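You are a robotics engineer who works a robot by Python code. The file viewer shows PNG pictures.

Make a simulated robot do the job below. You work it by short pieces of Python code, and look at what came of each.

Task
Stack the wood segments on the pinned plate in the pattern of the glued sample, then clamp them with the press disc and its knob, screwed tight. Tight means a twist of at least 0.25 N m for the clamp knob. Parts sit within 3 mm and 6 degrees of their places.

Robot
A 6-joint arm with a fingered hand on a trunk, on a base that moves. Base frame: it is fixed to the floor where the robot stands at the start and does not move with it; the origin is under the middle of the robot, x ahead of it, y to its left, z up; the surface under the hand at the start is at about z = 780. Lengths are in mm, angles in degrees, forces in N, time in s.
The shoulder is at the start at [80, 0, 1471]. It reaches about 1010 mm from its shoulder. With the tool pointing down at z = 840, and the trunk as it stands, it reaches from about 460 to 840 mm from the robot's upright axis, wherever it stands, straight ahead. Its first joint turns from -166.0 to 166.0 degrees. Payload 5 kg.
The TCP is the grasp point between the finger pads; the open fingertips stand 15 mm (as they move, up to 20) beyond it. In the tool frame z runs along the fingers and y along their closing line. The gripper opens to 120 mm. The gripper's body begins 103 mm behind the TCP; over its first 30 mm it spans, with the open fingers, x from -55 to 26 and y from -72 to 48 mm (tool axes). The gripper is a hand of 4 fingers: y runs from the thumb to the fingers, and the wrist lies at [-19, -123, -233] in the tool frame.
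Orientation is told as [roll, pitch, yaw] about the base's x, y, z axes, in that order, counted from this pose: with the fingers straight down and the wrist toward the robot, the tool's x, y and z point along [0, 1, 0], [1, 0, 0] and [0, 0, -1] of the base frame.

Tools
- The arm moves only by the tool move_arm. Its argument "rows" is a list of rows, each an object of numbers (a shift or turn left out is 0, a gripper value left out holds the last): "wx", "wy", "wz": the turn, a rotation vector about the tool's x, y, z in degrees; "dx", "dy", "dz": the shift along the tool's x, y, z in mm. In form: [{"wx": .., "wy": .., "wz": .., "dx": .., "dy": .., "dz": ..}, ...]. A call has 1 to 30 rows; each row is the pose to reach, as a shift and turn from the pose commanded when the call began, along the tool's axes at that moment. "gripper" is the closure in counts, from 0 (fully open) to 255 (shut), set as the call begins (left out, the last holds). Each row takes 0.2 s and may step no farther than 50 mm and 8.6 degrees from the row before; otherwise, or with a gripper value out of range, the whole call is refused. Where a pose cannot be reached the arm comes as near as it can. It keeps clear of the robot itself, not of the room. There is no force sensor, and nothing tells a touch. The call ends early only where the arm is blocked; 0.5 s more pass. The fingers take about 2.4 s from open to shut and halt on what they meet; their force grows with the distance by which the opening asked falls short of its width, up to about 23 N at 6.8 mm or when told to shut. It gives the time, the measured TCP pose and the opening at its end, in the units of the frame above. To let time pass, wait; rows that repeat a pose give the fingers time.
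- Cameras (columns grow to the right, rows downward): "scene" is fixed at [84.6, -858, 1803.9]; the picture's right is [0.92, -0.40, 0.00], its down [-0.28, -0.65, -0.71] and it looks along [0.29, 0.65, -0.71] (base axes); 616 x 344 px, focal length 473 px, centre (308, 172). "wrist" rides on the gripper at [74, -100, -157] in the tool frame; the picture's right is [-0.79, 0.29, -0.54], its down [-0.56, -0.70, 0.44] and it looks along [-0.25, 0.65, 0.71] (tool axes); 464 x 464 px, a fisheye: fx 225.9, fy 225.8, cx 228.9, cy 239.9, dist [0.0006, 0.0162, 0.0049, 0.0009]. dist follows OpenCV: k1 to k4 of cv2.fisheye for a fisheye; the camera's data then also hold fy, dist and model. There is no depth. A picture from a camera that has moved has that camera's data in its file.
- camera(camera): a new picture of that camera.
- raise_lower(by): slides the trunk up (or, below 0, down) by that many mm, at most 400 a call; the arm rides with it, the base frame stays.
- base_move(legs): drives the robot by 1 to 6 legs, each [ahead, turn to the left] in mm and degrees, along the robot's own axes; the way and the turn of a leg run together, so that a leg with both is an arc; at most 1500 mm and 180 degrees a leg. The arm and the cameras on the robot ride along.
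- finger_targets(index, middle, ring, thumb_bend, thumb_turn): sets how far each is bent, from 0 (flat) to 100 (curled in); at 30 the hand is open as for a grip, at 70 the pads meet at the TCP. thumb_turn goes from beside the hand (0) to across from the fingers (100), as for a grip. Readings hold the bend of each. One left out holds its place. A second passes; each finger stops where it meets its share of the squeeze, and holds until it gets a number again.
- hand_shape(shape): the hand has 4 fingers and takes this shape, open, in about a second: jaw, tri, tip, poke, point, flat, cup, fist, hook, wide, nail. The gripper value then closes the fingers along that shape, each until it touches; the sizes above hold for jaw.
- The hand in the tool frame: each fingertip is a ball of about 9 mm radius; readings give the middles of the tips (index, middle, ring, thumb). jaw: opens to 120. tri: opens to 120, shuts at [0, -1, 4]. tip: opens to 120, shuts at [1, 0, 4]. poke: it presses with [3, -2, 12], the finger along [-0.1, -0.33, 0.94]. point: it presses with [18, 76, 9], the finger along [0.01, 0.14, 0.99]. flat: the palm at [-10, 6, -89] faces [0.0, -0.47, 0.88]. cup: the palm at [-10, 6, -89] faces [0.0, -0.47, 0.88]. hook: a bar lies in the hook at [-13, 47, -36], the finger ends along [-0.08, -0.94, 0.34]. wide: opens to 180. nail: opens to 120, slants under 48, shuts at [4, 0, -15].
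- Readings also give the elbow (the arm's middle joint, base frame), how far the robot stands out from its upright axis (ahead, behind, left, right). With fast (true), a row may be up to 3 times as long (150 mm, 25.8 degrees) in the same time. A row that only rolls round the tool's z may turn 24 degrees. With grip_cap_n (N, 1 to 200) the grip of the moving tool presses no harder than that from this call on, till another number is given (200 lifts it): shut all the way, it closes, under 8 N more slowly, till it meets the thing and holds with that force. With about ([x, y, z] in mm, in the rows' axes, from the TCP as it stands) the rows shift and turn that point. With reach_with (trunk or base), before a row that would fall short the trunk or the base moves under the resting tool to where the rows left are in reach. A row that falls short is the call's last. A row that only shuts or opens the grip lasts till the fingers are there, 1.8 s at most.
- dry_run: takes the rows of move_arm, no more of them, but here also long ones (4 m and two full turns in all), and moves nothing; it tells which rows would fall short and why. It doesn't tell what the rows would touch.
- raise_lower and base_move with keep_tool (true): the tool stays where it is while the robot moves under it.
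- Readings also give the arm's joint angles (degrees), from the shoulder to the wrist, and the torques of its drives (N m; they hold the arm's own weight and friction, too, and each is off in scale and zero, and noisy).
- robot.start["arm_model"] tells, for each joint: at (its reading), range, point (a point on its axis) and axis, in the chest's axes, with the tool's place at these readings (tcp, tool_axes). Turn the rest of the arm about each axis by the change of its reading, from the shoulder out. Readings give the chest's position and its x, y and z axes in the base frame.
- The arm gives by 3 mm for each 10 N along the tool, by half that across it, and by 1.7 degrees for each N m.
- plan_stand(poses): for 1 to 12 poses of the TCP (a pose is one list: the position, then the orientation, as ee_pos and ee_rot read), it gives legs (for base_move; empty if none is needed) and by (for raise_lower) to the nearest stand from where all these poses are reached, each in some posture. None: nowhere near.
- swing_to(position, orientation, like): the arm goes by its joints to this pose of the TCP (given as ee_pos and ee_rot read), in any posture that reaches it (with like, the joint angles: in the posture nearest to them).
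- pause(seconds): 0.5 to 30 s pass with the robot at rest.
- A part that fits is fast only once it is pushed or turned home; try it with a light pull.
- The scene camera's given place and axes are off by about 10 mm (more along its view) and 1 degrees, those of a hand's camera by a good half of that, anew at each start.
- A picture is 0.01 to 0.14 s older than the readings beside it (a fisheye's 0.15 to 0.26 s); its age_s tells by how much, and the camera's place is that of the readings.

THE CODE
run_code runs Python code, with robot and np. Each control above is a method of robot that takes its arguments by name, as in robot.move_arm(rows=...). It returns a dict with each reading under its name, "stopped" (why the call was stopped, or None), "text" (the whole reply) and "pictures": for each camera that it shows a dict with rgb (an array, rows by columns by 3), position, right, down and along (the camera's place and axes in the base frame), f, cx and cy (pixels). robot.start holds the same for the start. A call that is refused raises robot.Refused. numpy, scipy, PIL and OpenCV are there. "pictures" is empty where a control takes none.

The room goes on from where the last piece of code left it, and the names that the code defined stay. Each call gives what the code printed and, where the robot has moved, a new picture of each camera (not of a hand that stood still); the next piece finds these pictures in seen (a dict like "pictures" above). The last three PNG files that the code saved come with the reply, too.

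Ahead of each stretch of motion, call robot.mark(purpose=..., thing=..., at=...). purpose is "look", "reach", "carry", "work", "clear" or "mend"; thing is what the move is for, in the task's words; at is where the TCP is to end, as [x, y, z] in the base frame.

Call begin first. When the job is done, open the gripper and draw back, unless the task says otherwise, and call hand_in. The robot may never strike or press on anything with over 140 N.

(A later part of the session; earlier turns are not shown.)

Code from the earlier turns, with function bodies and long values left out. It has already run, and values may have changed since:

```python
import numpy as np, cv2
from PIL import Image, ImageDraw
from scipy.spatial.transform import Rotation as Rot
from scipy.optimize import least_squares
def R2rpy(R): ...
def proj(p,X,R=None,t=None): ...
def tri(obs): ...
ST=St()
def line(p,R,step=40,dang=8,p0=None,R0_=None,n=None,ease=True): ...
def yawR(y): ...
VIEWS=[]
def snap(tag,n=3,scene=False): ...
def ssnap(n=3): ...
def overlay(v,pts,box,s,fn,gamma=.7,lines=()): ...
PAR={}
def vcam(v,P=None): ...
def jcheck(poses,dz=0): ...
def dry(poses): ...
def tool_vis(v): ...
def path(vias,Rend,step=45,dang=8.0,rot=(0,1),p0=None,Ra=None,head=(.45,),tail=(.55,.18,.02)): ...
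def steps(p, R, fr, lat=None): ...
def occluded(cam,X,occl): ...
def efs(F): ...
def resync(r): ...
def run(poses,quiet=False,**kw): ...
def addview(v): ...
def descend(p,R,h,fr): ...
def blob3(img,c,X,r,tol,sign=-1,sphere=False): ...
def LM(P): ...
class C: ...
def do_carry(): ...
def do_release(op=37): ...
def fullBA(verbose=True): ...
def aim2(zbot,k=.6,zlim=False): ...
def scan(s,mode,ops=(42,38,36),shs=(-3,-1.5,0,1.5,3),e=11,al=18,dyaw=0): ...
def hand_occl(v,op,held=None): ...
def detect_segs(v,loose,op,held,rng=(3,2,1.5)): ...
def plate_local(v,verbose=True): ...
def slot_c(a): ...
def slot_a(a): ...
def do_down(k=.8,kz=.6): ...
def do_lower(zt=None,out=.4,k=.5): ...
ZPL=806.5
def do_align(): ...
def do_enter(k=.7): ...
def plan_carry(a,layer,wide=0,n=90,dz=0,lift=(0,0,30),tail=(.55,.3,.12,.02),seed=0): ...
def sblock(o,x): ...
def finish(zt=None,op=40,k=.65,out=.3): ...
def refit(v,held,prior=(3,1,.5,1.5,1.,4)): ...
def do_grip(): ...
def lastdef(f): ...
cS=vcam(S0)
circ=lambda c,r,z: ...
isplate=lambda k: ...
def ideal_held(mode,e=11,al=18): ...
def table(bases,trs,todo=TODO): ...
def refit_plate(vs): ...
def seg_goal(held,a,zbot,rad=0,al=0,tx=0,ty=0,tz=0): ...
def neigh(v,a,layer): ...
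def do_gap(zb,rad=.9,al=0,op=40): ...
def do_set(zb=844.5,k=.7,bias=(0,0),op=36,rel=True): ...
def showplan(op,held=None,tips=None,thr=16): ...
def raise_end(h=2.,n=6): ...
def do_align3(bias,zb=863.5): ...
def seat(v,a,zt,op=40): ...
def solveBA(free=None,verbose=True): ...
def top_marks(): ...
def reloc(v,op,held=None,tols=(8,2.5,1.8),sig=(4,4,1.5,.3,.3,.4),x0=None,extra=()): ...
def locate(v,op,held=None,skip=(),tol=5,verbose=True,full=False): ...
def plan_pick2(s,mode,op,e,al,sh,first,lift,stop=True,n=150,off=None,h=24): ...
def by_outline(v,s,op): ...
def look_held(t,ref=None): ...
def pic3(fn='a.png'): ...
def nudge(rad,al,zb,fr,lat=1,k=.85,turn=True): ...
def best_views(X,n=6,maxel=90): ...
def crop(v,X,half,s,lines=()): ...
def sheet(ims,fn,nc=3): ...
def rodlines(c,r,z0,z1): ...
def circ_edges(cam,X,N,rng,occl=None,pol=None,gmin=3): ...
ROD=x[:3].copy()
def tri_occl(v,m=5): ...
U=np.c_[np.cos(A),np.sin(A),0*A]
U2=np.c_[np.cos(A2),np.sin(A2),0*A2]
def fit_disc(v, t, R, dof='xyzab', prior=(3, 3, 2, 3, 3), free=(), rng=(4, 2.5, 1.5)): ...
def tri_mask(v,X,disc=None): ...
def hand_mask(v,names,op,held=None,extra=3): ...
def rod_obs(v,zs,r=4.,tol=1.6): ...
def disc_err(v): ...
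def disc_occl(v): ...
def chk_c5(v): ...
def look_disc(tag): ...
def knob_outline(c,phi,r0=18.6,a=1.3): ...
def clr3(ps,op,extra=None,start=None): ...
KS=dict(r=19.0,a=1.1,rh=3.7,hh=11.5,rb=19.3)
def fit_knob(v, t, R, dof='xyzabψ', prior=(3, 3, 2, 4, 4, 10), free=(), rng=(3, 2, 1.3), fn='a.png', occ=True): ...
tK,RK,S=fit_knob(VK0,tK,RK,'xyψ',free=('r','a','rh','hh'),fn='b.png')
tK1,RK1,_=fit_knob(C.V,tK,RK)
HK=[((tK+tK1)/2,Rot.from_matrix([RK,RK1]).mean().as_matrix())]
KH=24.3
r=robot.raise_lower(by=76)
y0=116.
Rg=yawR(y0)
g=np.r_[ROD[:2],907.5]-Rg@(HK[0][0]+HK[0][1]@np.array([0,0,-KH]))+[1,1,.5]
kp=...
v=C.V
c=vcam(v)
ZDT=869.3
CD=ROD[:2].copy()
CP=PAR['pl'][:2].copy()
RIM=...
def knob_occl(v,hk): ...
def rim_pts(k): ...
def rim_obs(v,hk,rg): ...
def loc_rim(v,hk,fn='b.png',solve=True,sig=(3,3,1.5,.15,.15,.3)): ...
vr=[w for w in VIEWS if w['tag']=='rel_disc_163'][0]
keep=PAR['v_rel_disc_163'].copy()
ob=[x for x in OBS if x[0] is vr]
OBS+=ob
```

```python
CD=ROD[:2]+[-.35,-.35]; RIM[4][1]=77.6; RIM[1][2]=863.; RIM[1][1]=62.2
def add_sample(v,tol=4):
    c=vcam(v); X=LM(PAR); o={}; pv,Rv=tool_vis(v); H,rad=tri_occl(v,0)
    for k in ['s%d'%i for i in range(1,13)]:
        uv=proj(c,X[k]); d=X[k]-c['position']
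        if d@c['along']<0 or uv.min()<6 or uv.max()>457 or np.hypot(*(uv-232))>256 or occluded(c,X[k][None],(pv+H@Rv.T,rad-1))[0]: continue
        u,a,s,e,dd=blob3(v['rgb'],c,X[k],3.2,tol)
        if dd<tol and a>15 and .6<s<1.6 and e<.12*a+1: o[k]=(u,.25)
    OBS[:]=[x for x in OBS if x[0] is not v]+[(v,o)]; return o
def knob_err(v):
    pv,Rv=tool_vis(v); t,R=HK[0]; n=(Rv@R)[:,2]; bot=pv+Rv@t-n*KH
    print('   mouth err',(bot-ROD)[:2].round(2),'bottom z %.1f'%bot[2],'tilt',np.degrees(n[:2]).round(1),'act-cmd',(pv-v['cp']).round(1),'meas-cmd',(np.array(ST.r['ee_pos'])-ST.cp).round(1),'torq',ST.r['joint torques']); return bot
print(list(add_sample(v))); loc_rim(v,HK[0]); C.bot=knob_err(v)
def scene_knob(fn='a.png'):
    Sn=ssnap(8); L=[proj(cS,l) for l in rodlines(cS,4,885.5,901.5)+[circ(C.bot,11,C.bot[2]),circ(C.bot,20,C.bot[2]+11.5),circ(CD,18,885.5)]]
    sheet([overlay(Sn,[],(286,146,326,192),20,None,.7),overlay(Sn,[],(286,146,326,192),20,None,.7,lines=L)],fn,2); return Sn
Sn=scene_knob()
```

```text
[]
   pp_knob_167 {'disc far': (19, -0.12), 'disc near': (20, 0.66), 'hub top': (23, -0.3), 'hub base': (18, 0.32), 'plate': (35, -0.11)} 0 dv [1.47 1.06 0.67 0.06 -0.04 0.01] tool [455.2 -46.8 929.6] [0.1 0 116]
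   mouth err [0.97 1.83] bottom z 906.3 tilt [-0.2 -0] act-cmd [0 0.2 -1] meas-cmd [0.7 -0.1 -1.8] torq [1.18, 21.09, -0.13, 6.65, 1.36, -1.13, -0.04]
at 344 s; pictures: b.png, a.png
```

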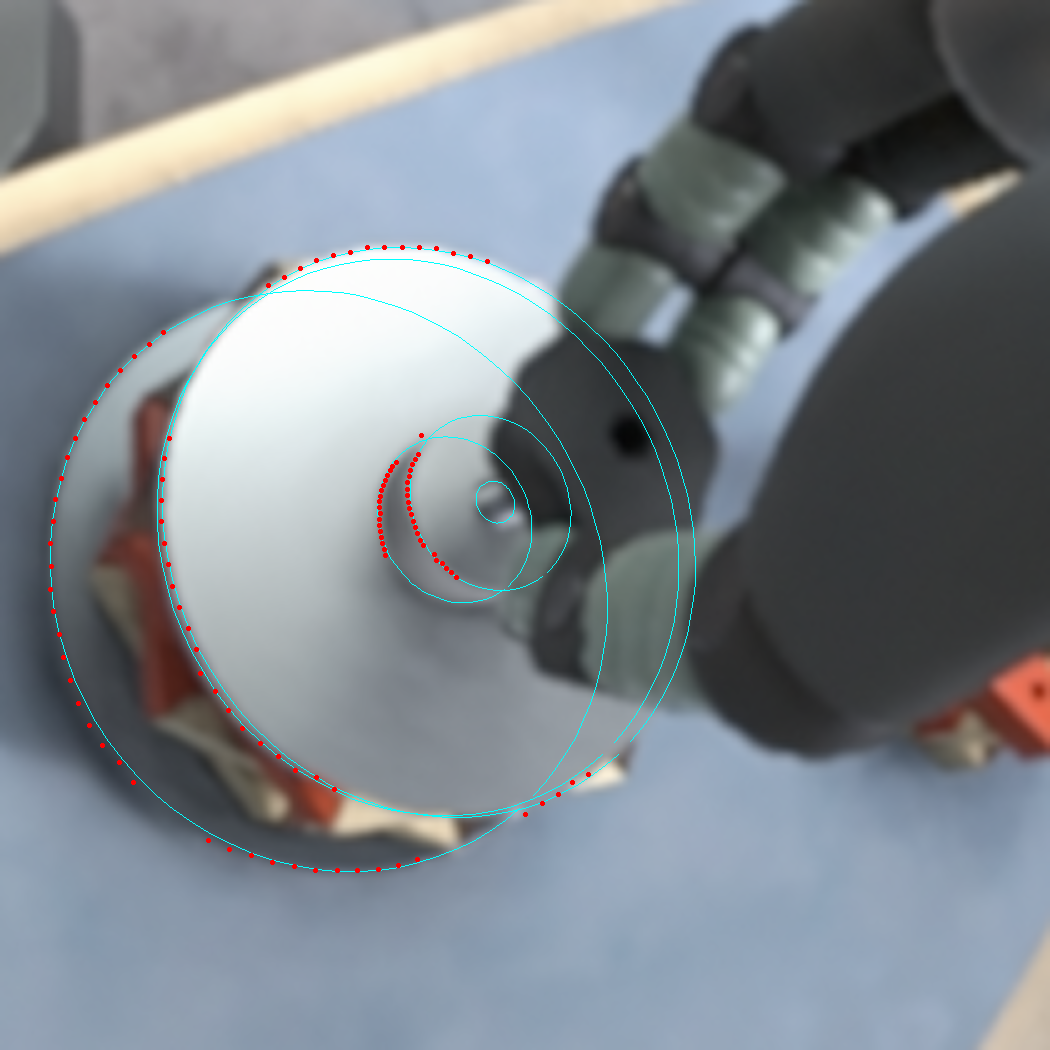

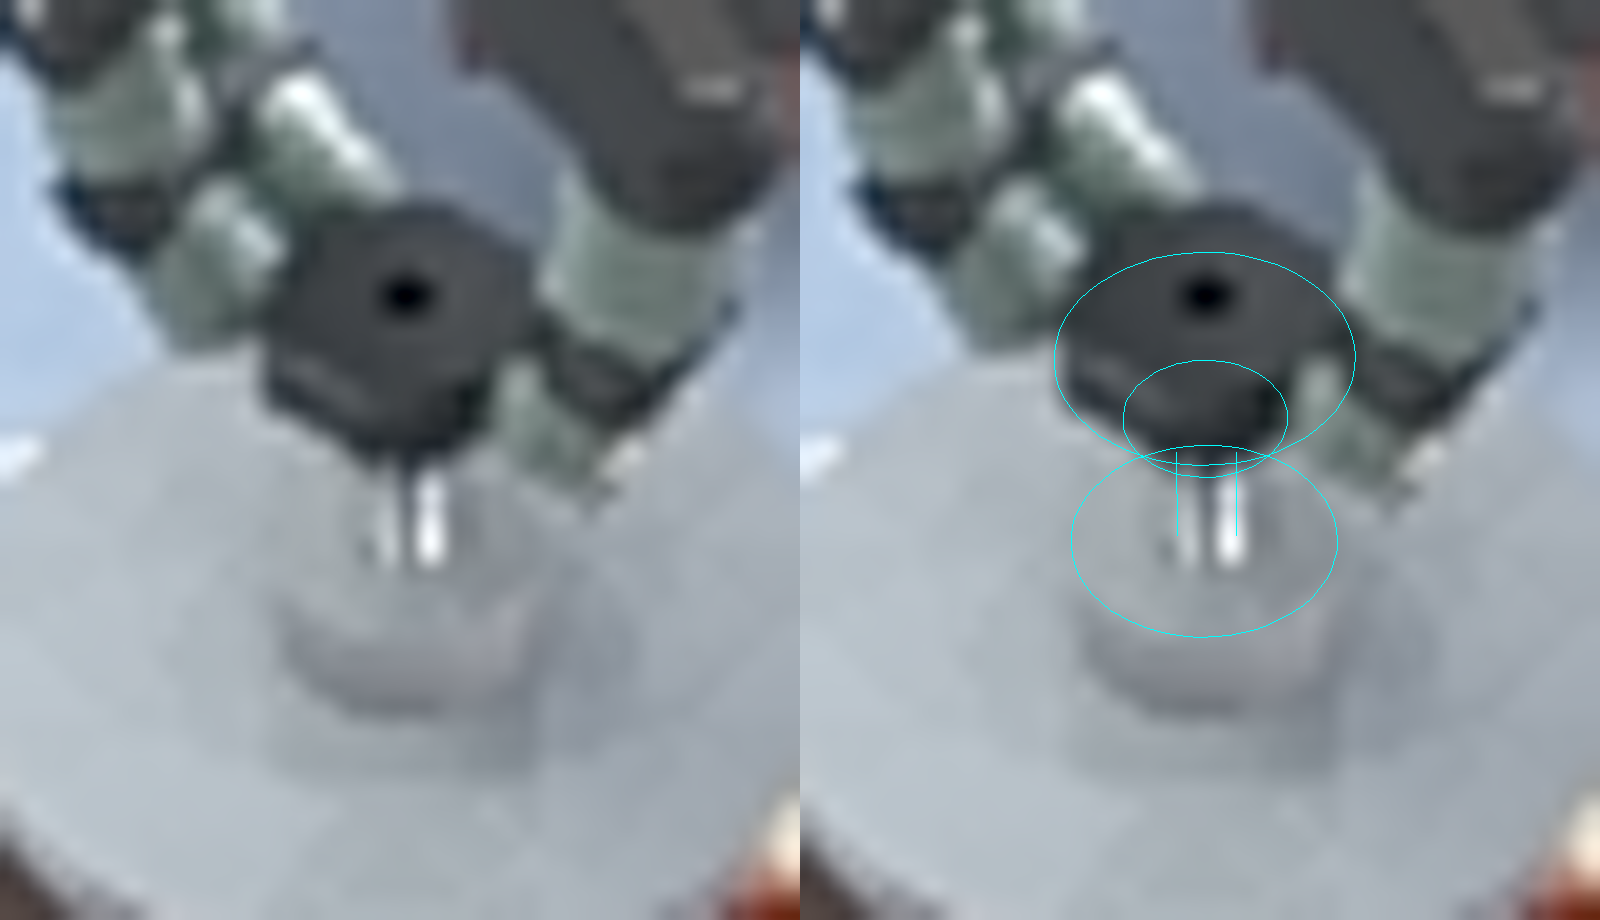

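```python
def scene_hole(Sn,X):
    c=dict(cS); uv=proj(cS,X); g=Sn['rgb'].mean(2).astype(float); iu,iv=np.round(uv).astype(int); V,Uu=np.mgrid[iv-3:iv+4,iu-3:iu+4]; P=g[V,Uu]
    j=np.unravel_index(P.argmin(),P.shape); m=np.hypot(Uu-Uu[j],V-V[j])<2.6
    f=lambda q:(q[2]+q[3]*np.exp(-((Uu-q[0])**2/q[4]**2+(V-q[1])**2/q[5]**2)/2)-P)[m]
    return least_squares(f,[Uu[j],V[j],70,-60,1,.8]).x[:2]
def cross(v,Sn):
    pv,Rv=tool_vis(v); top=pv+Rv@HK[0][0]; us=scene_hole(Sn,top); uw=blob3(v['rgb'],vcam(v),top,3.6,3)[0]
    X,e=tri([(cS,us),(vcam(v),uw)]); print('   top by model',(top-np.r_[ROD[:2],0]).round(2),'triangulated',(X-np.r_[ROD[:2],0]).round(2),e,'scene px off',(us-proj(cS,top)).round(2))
cross(v,Sn)
d=np.r_[ROD[:2],903.2]-C.bot; d[:2]*=.9
run(steps(ST.cp+d,ST.cR,[1,1.2,1,.05],lat=2),quiet=True)
def look_knob(tag,fn='b.png'):
    C.V=snap('%s_%d'%(tag,len(VIEWS)),n=5); addview(C.V); PAR['v_'+C.V['tag']][:]=.7*C.dv; add_sample(C.V); loc_rim(C.V,HK[0],fn); C.dv=PAR['v_'+C.V['tag']].copy(); C.bot=knob_err(C.V)
C.dv=PAR['v_'+v['tag']].copy(); look_knob('pp2_knob'); Sn=scene_knob(); cross(C.V,Sn)
```

```text
top by model [0.87 1.83 930.61] triangulated [0.47 1.47 930.13] [array([-0.11, -0.12]), array([-0.25, 0.44])] scene px off [0.03 0.38]
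   pp2_knob_168 {'disc far': (18, -0.09), 'disc near': (20, 0.6), 'hub top': (21, -0.41), 'hub base': (18, 0.26), 'plate': (34, -0.09)} 0 dv [0.63 -1.68 -0.02 0.06 -0.01 0.01] tool [454.5 -48.4 927.9] [0.1 -0.1 116]
   mouth err [0.2 0.32] bottom z 904.6 tilt [-0.2 -0.1] act-cmd [0.1 0.3 0.4] meas-cmd [-0.7 0.5 -0] torq [3.14, 20.8, -0.46, 7.19, 1.43, -0.9, -0.14]
   top by model [0.1 0.28 928.86] triangulated [-0.33 3.01 925.93] [array([0.09, 0.1]), array([0.21, -0.36])] scene px off [-0.66 0.08]
at 345 s; pictures: scene, wrist, b.png, a.png
```

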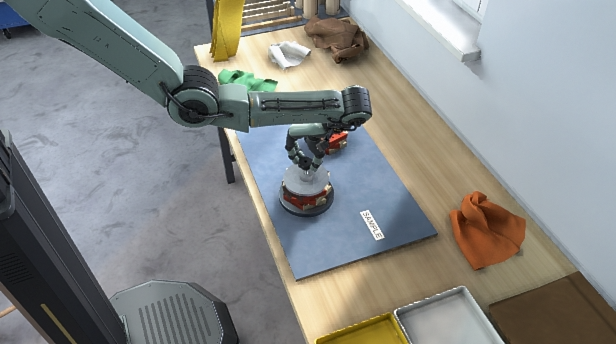

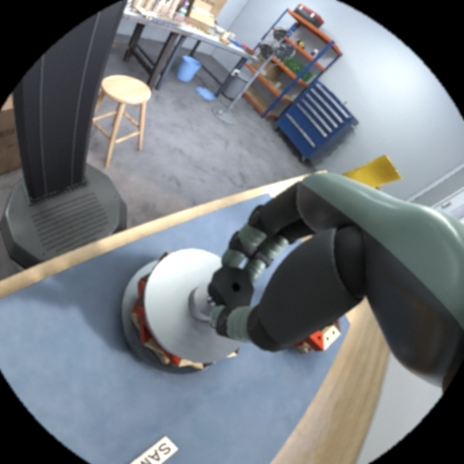

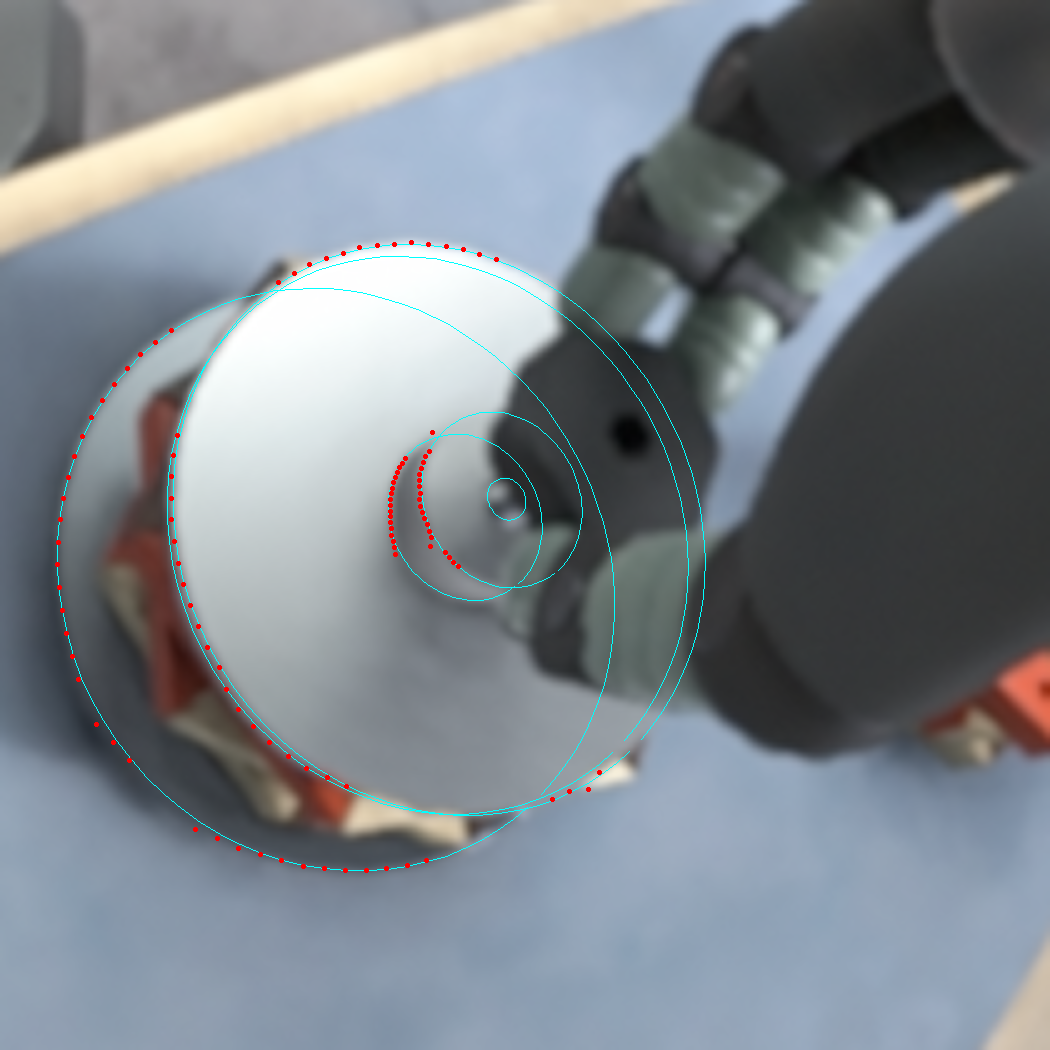

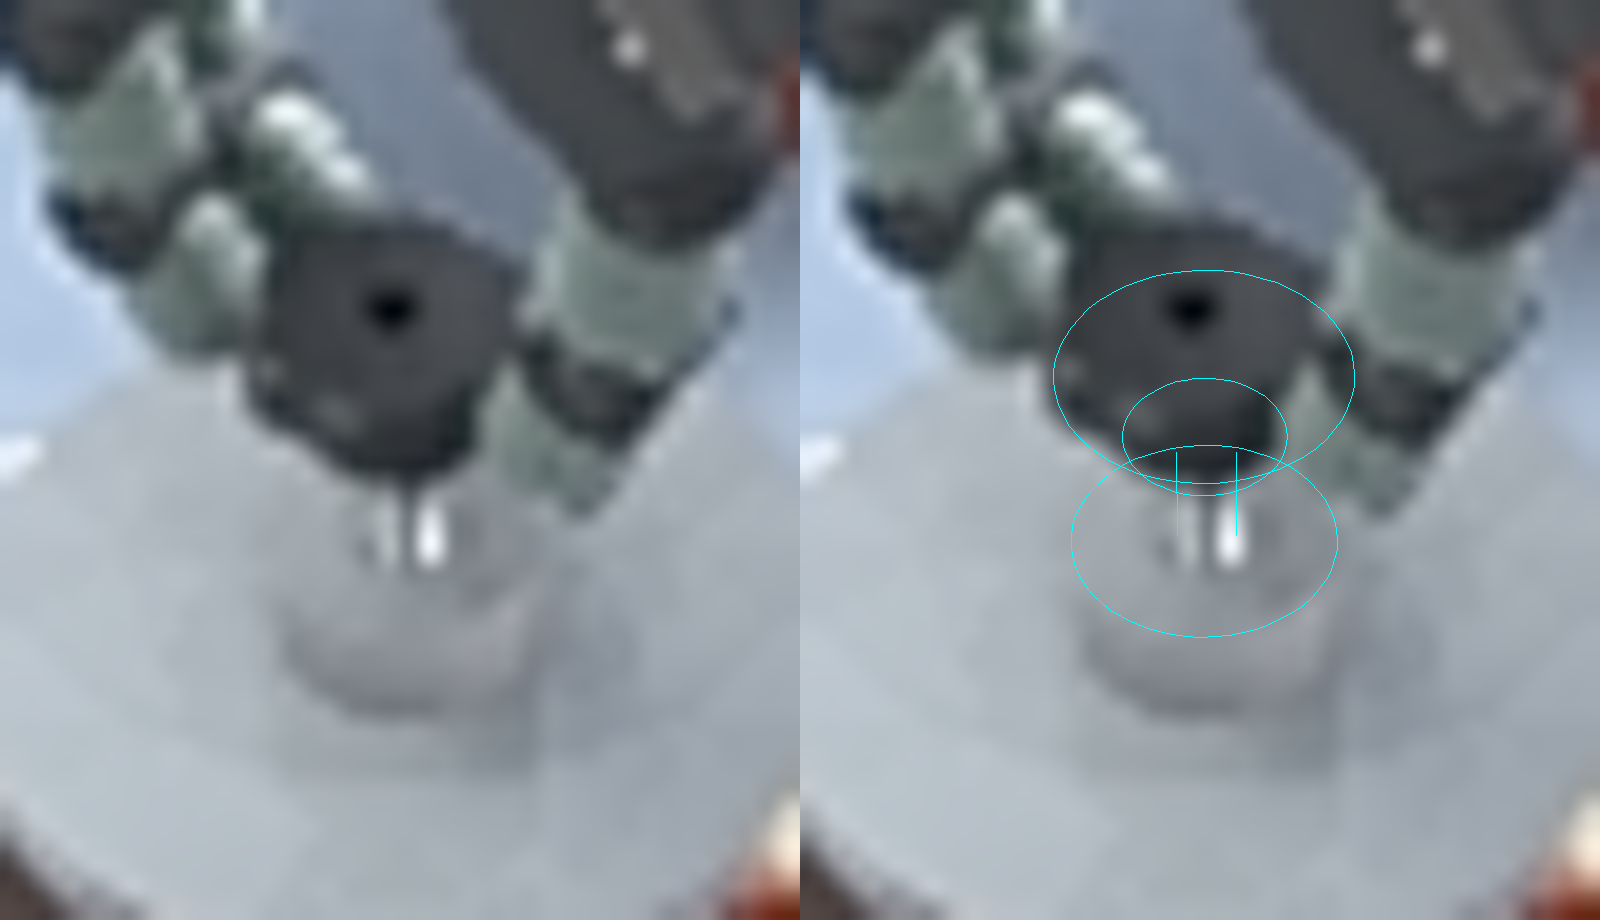

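```python
import inspect
look_knob('kchk'); Sn=scene_knob(); cross(C.V,Sn)
print(ST.r['text'])
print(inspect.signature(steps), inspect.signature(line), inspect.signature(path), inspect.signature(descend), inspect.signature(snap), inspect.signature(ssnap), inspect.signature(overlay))
print(HK[0])
```

```text
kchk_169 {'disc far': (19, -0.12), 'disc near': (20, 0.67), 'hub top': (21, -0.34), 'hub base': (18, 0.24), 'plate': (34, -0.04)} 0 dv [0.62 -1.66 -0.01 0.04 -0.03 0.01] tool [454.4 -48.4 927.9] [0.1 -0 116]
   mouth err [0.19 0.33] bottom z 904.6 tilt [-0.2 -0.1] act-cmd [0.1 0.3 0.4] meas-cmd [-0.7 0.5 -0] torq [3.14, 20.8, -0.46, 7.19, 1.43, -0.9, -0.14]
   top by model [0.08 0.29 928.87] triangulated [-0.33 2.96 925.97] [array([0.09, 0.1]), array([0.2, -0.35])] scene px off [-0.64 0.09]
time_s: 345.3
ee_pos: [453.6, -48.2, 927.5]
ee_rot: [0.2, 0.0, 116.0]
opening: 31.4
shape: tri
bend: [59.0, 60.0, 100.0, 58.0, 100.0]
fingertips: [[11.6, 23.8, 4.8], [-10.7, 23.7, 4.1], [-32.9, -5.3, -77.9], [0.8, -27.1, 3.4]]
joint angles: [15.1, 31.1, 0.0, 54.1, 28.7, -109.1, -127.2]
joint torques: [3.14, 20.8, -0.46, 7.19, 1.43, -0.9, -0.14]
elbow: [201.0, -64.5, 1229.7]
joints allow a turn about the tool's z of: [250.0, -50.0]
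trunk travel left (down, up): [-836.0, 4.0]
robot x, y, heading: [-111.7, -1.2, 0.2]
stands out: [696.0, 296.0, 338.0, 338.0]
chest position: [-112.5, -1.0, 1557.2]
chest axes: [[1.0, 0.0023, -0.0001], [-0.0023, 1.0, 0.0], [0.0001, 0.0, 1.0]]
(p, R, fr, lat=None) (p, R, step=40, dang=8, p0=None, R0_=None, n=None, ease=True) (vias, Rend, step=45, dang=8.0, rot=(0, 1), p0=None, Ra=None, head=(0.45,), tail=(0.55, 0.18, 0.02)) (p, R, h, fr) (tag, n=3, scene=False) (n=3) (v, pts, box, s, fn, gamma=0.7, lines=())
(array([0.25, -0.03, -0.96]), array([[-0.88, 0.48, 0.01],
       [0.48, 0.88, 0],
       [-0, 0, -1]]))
at 345 s; pictures: b.png, a.png
```

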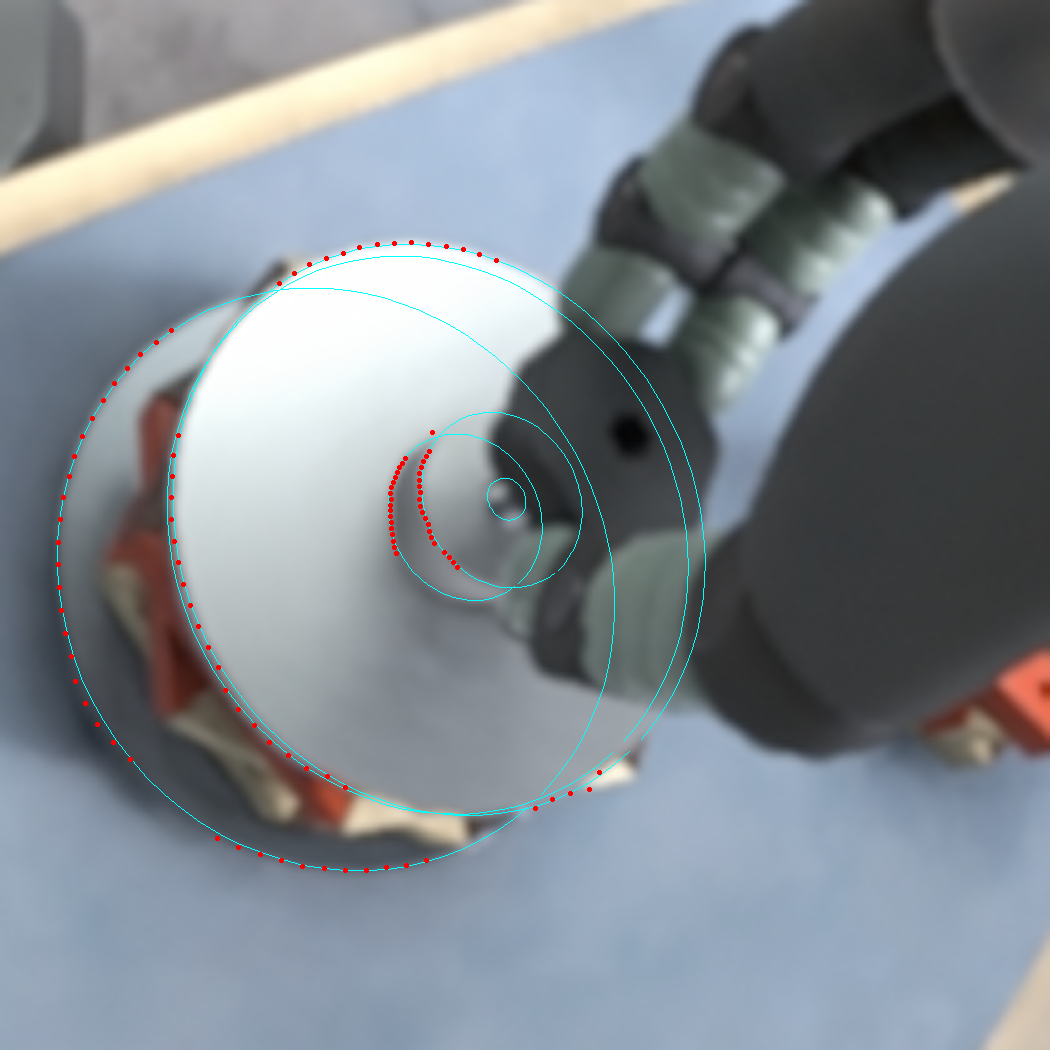

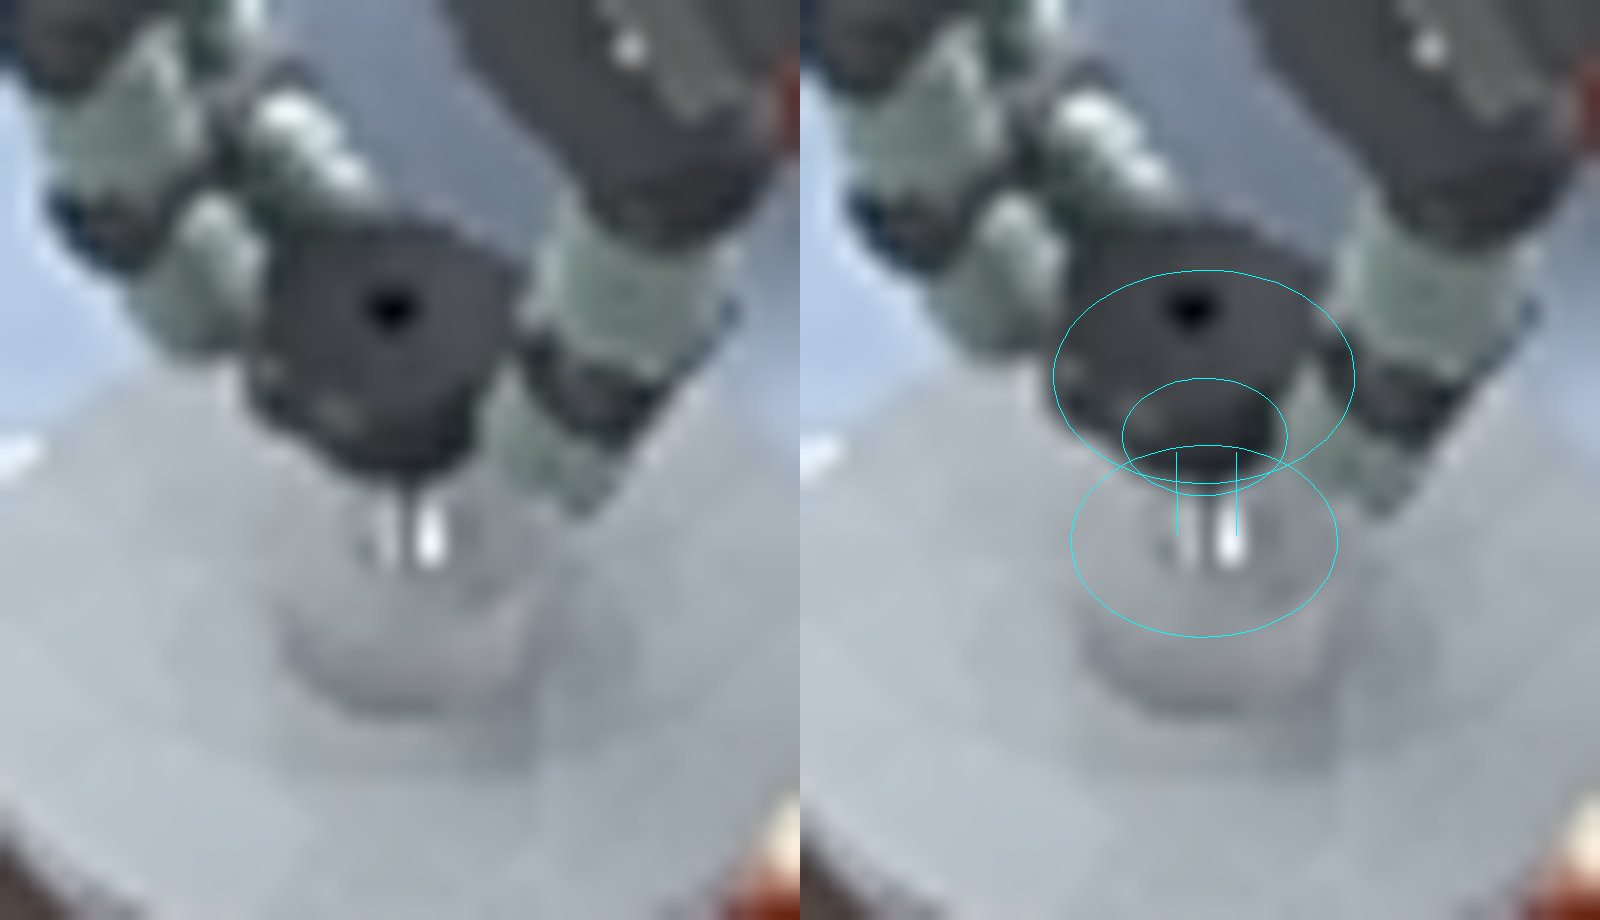

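```python
print([v['tag'] for v in VIEWS[-8:]])
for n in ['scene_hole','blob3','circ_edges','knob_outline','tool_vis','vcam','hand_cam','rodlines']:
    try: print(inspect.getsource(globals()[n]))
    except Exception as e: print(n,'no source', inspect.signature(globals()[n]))
print(KS, KH)
c=vcam(C.V); print(c['position'], cS['position'])
t2,R2,S2=fit_knob(C.V,*HK[0],fn='a.png')
print(np.degrees((HK[0][1].T@R2)[:2,2]))
for v in VIEWS[-5:]:
    print(v['tag'], v['cp'].round(1), tool_vis(v)[0].round(1), [k for k in v.keys()])
```

```text
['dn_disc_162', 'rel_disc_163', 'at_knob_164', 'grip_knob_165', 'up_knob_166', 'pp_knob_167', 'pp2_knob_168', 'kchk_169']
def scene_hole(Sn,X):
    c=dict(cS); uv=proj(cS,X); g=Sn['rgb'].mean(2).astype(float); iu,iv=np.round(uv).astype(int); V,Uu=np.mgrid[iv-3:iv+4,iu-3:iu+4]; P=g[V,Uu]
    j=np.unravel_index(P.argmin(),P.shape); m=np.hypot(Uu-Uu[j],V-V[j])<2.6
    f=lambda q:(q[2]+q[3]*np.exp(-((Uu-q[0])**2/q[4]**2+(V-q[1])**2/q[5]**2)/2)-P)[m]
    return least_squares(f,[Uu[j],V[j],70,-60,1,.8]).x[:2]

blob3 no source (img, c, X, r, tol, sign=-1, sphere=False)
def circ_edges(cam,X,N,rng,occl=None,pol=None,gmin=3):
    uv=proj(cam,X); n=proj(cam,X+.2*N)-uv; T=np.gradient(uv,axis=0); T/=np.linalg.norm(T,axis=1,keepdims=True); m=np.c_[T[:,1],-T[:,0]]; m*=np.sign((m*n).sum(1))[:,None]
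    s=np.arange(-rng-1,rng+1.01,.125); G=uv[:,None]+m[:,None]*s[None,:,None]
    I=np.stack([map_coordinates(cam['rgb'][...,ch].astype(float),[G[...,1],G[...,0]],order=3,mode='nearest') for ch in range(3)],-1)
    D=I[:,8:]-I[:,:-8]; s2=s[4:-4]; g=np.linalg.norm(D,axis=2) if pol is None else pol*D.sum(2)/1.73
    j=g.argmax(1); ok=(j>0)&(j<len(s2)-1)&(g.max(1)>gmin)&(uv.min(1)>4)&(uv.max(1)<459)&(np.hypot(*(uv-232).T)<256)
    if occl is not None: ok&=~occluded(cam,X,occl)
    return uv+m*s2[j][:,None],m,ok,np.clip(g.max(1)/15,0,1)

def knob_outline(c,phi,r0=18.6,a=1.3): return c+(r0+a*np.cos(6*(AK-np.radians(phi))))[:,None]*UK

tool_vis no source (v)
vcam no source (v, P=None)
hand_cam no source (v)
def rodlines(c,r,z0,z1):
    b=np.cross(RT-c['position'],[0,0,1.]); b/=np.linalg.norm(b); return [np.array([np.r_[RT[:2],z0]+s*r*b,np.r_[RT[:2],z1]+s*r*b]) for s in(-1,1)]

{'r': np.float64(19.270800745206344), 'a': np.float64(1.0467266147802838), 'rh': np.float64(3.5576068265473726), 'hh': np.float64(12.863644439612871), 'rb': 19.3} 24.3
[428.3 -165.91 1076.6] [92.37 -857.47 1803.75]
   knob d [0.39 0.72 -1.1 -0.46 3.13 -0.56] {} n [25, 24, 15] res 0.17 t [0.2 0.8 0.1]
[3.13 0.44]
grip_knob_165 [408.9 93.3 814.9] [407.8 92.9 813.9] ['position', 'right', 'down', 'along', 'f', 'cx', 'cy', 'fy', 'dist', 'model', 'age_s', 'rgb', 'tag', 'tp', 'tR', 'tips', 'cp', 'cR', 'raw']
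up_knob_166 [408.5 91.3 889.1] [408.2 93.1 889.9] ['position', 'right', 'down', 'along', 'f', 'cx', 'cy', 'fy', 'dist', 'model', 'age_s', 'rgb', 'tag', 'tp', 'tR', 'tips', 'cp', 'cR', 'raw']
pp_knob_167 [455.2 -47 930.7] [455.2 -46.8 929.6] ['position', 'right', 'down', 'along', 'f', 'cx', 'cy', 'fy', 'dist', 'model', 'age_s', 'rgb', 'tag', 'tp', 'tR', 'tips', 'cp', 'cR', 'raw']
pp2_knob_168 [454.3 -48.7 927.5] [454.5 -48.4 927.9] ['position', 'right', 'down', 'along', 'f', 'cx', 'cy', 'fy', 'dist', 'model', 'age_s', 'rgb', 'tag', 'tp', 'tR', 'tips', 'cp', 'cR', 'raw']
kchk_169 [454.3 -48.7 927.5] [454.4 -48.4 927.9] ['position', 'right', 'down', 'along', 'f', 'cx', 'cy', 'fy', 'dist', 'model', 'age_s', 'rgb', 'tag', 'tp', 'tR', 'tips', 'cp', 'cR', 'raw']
at 345 s; pictures: a.png
```

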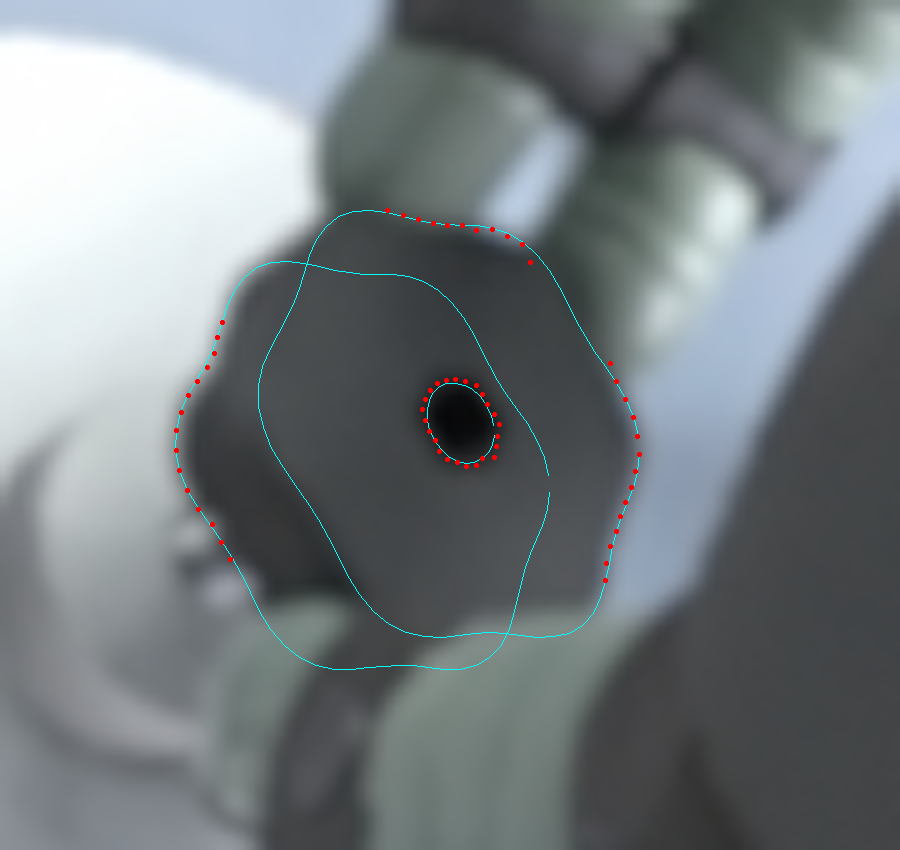

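```python
tgt=ST.cp+np.array([.5,-.7,-5.0])
robot.mark(purpose='carry',thing='clamp knob',at=[round(float(a),1) for a in tgt])
p0=ST.cp.copy(); R=ST.cR
ps=[(p0+np.array([.5,-.7,0])*min(1,f*2.2)+np.array([0,0,-5.0])*f,R) for f in (.25,.5,.75,.97,1.)]
r=run(ps)
look_knob('on_knob'); Sn=scene_knob(); cross(C.V,Sn)
t2,R2,S2=fit_knob(C.V,*HK[0],fn='c.png',dof='xyzψ')
```

```text
t 346.5 pos [455.1, -46.9, 922.6] rot [0.2, -0.1, 116.0] cmd [454.8 -49.4 922.5] [0 0 116] open 31.2 stop None
   tips [[11.6, 23.8, 4.8], [-10.7, 23.7, 4.1], [-32.9, -5.3, -77.9], [0.8, -27.1, 3.4]] q [15.1, 31.6, 0.0, 52.4, 28.5, -108.1, -127.7] chest z 1557.2
   on_knob_170 {'disc far': (18, -0.15), 'disc near': (20, 0.83), 'hub top': (19, -0.39), 'hub base': (19, 0.25), 'plate': (33, -0.06)} 0 dv [0.78 0.04 1.41 0.03 -0.01 0.01] tool [454.9 -47.8 923.2] [0.2 -0 115.9]
   mouth err [0.67 0.85] bottom z 899.8 tilt [-0.2 -0.1] act-cmd [0.1 1.5 0.6] meas-cmd [0.3 2.5 0.1] torq [3.12, 21.03, 0.17, 6.44, 1.34, -0.95, -0.13]
   top by model [0.59 0.83 924.15] triangulated [0.58 2.85 921.82] [array([0.04, 0.04]), array([0.09, -0.15])] scene px off [-0.35 0.09]
   knob d [1.43 1.25 -2.69 0 0 -1.21] {} n [26, 24, 15] res 0.27 t [-0.4 1.7 1.7]
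at 347 s; pictures: scene, wrist, b.png, a.png, c.png
```

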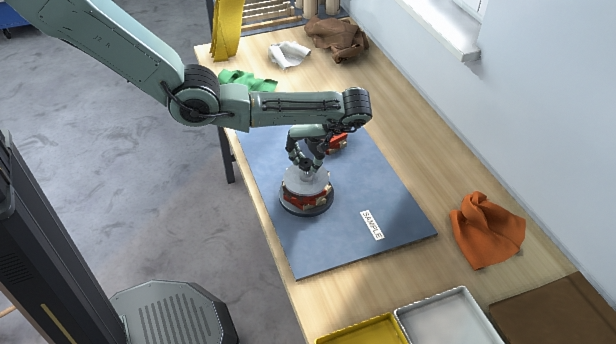

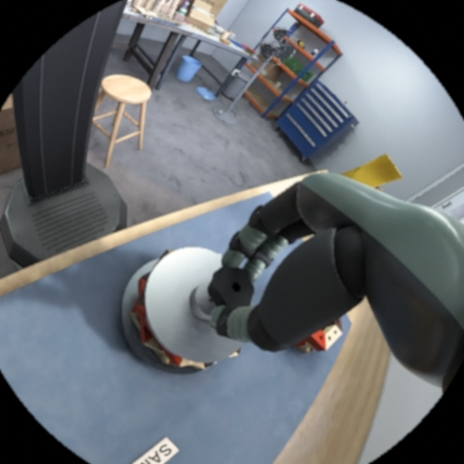

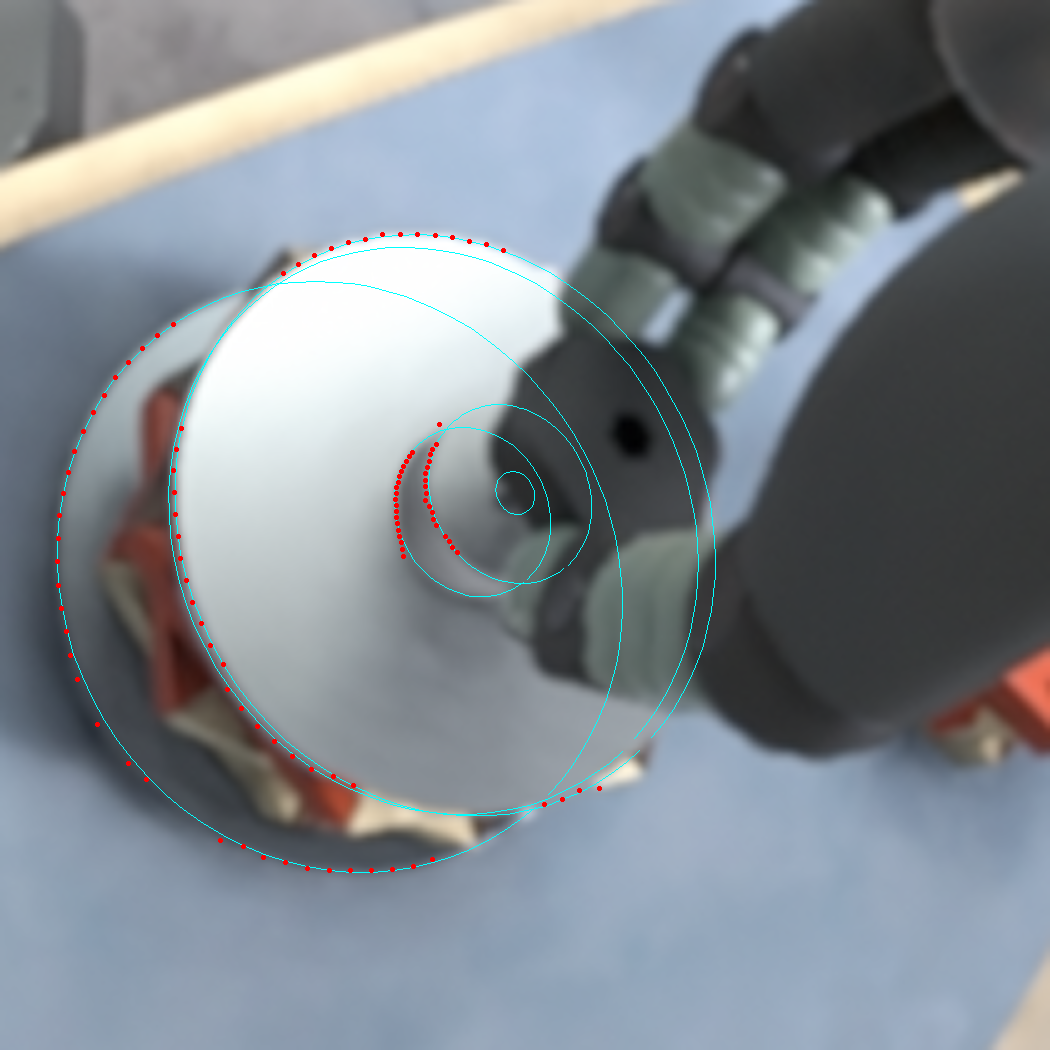

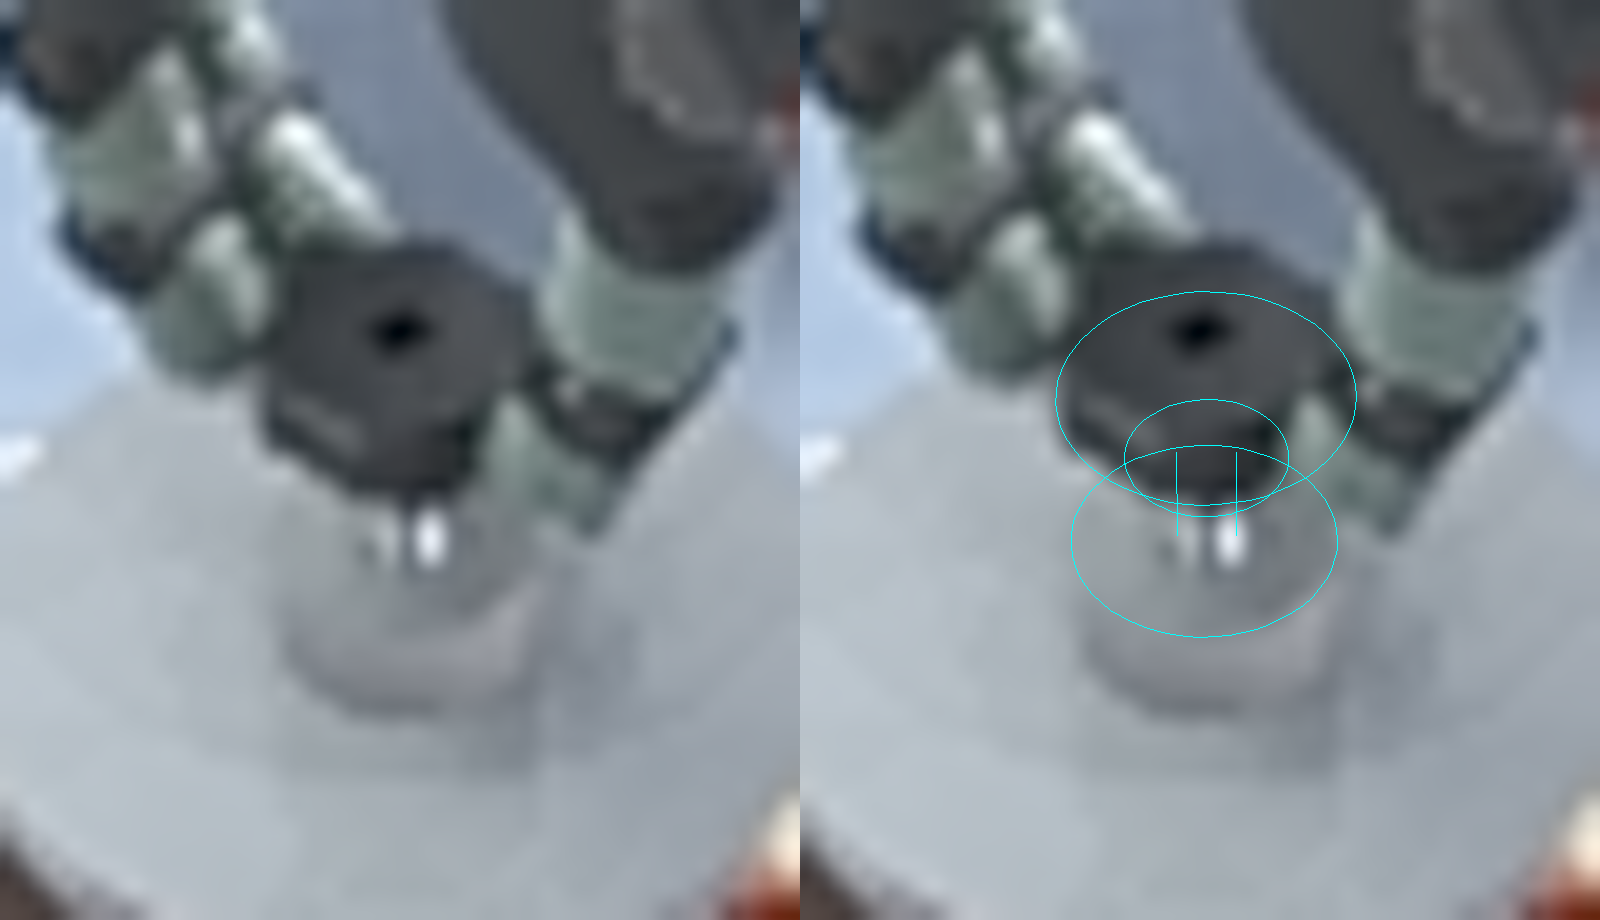

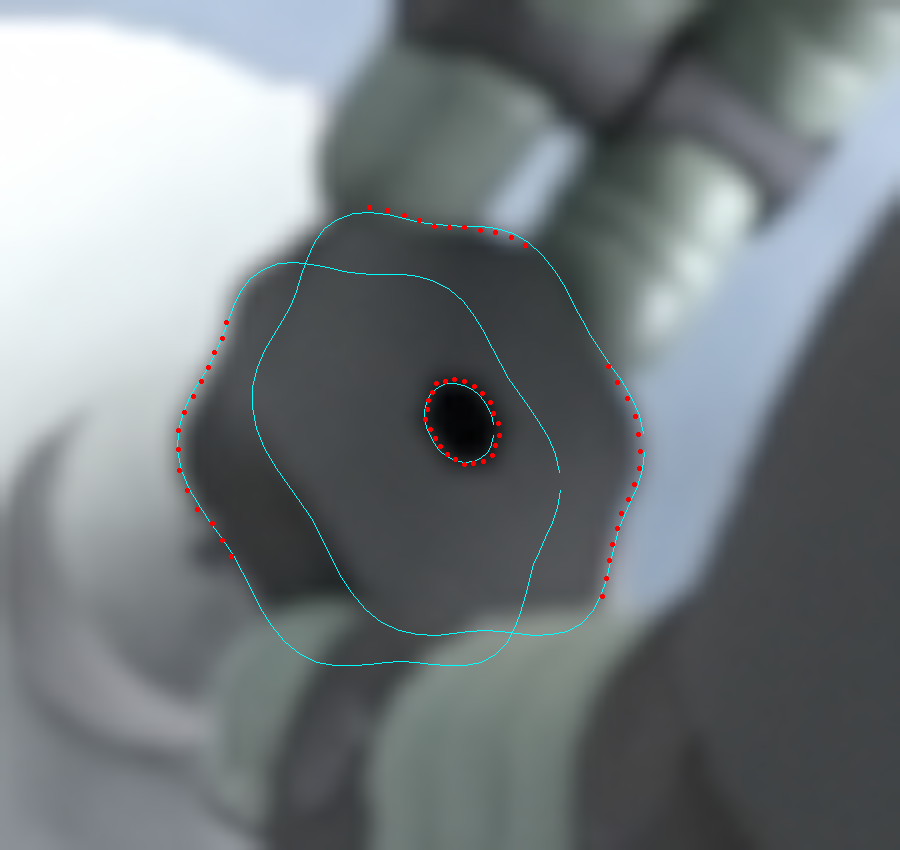

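```python
tgt=ST.cp+np.array([0,0,-2.5])
robot.mark(purpose='carry',thing='clamp knob',at=[round(float(a),1) for a in tgt])
p0=ST.cp.copy(); R=ST.cR
ps=[(p0+np.array([0,0,-2.5])*f,R) for f in (.5,.97,1.)]
r=run(ps)
look_knob('on2_knob'); Sn=scene_knob(); cross(C.V,Sn)
t2,R2,S2=fit_knob(C.V,*HK[0],fn='c.png',dof='xyψ')
```

```text
t 347.6 pos [455.7, -49.2, 921.3] rot [0.2, 0.0, 116.0] cmd [454.8 -49.4 920] [0 0 116] open 25.9 stop None
   tips [[12.1, 20.9, 4.8], [-11.6, 19.2, 2.8], [-32.9, -5.3, -77.9], [-2.5, -23.7, 2.7]] q [15.1, 31.7, 0.0, 51.9, 28.4, -107.8, -128.0] chest z 1557.2
   on2_knob_171 {'disc far': (19, -0.02), 'disc near': (21, 0.58), 'hub top': (22, -0.18), 'hub base': (19, 0.17), 'plate': (35, -0.07)} 0 dv [0.65 -0.58 0.81 0.16 -0.13 0.01] tool [455.1 -49.1 920.7] [0.1 -0.1 115.9]
   mouth err [0.86 -0.44] bottom z 897.4 tilt [-0.3 -0.1] act-cmd [0.3 0.2 0.6] meas-cmd [0.9 0.2 1.3] torq [2.63, 21.35, 0.39, 6.14, 1.34, -1.06, -0.05]
   top by model [0.75 -0.48 921.65] triangulated [-1.61 -0.5 919.94] [array([0.11, 0.12]), array([0.26, -0.44])] scene px off [-0.91 0.61]
   knob d [-2.64 1.05 0 0 0 3.16] {} n [24, 24, 17] res 0.24 t [3.1 -0.4 -0.9]
at 348 s; pictures: scene, wrist, b.png, a.png, c.png
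```

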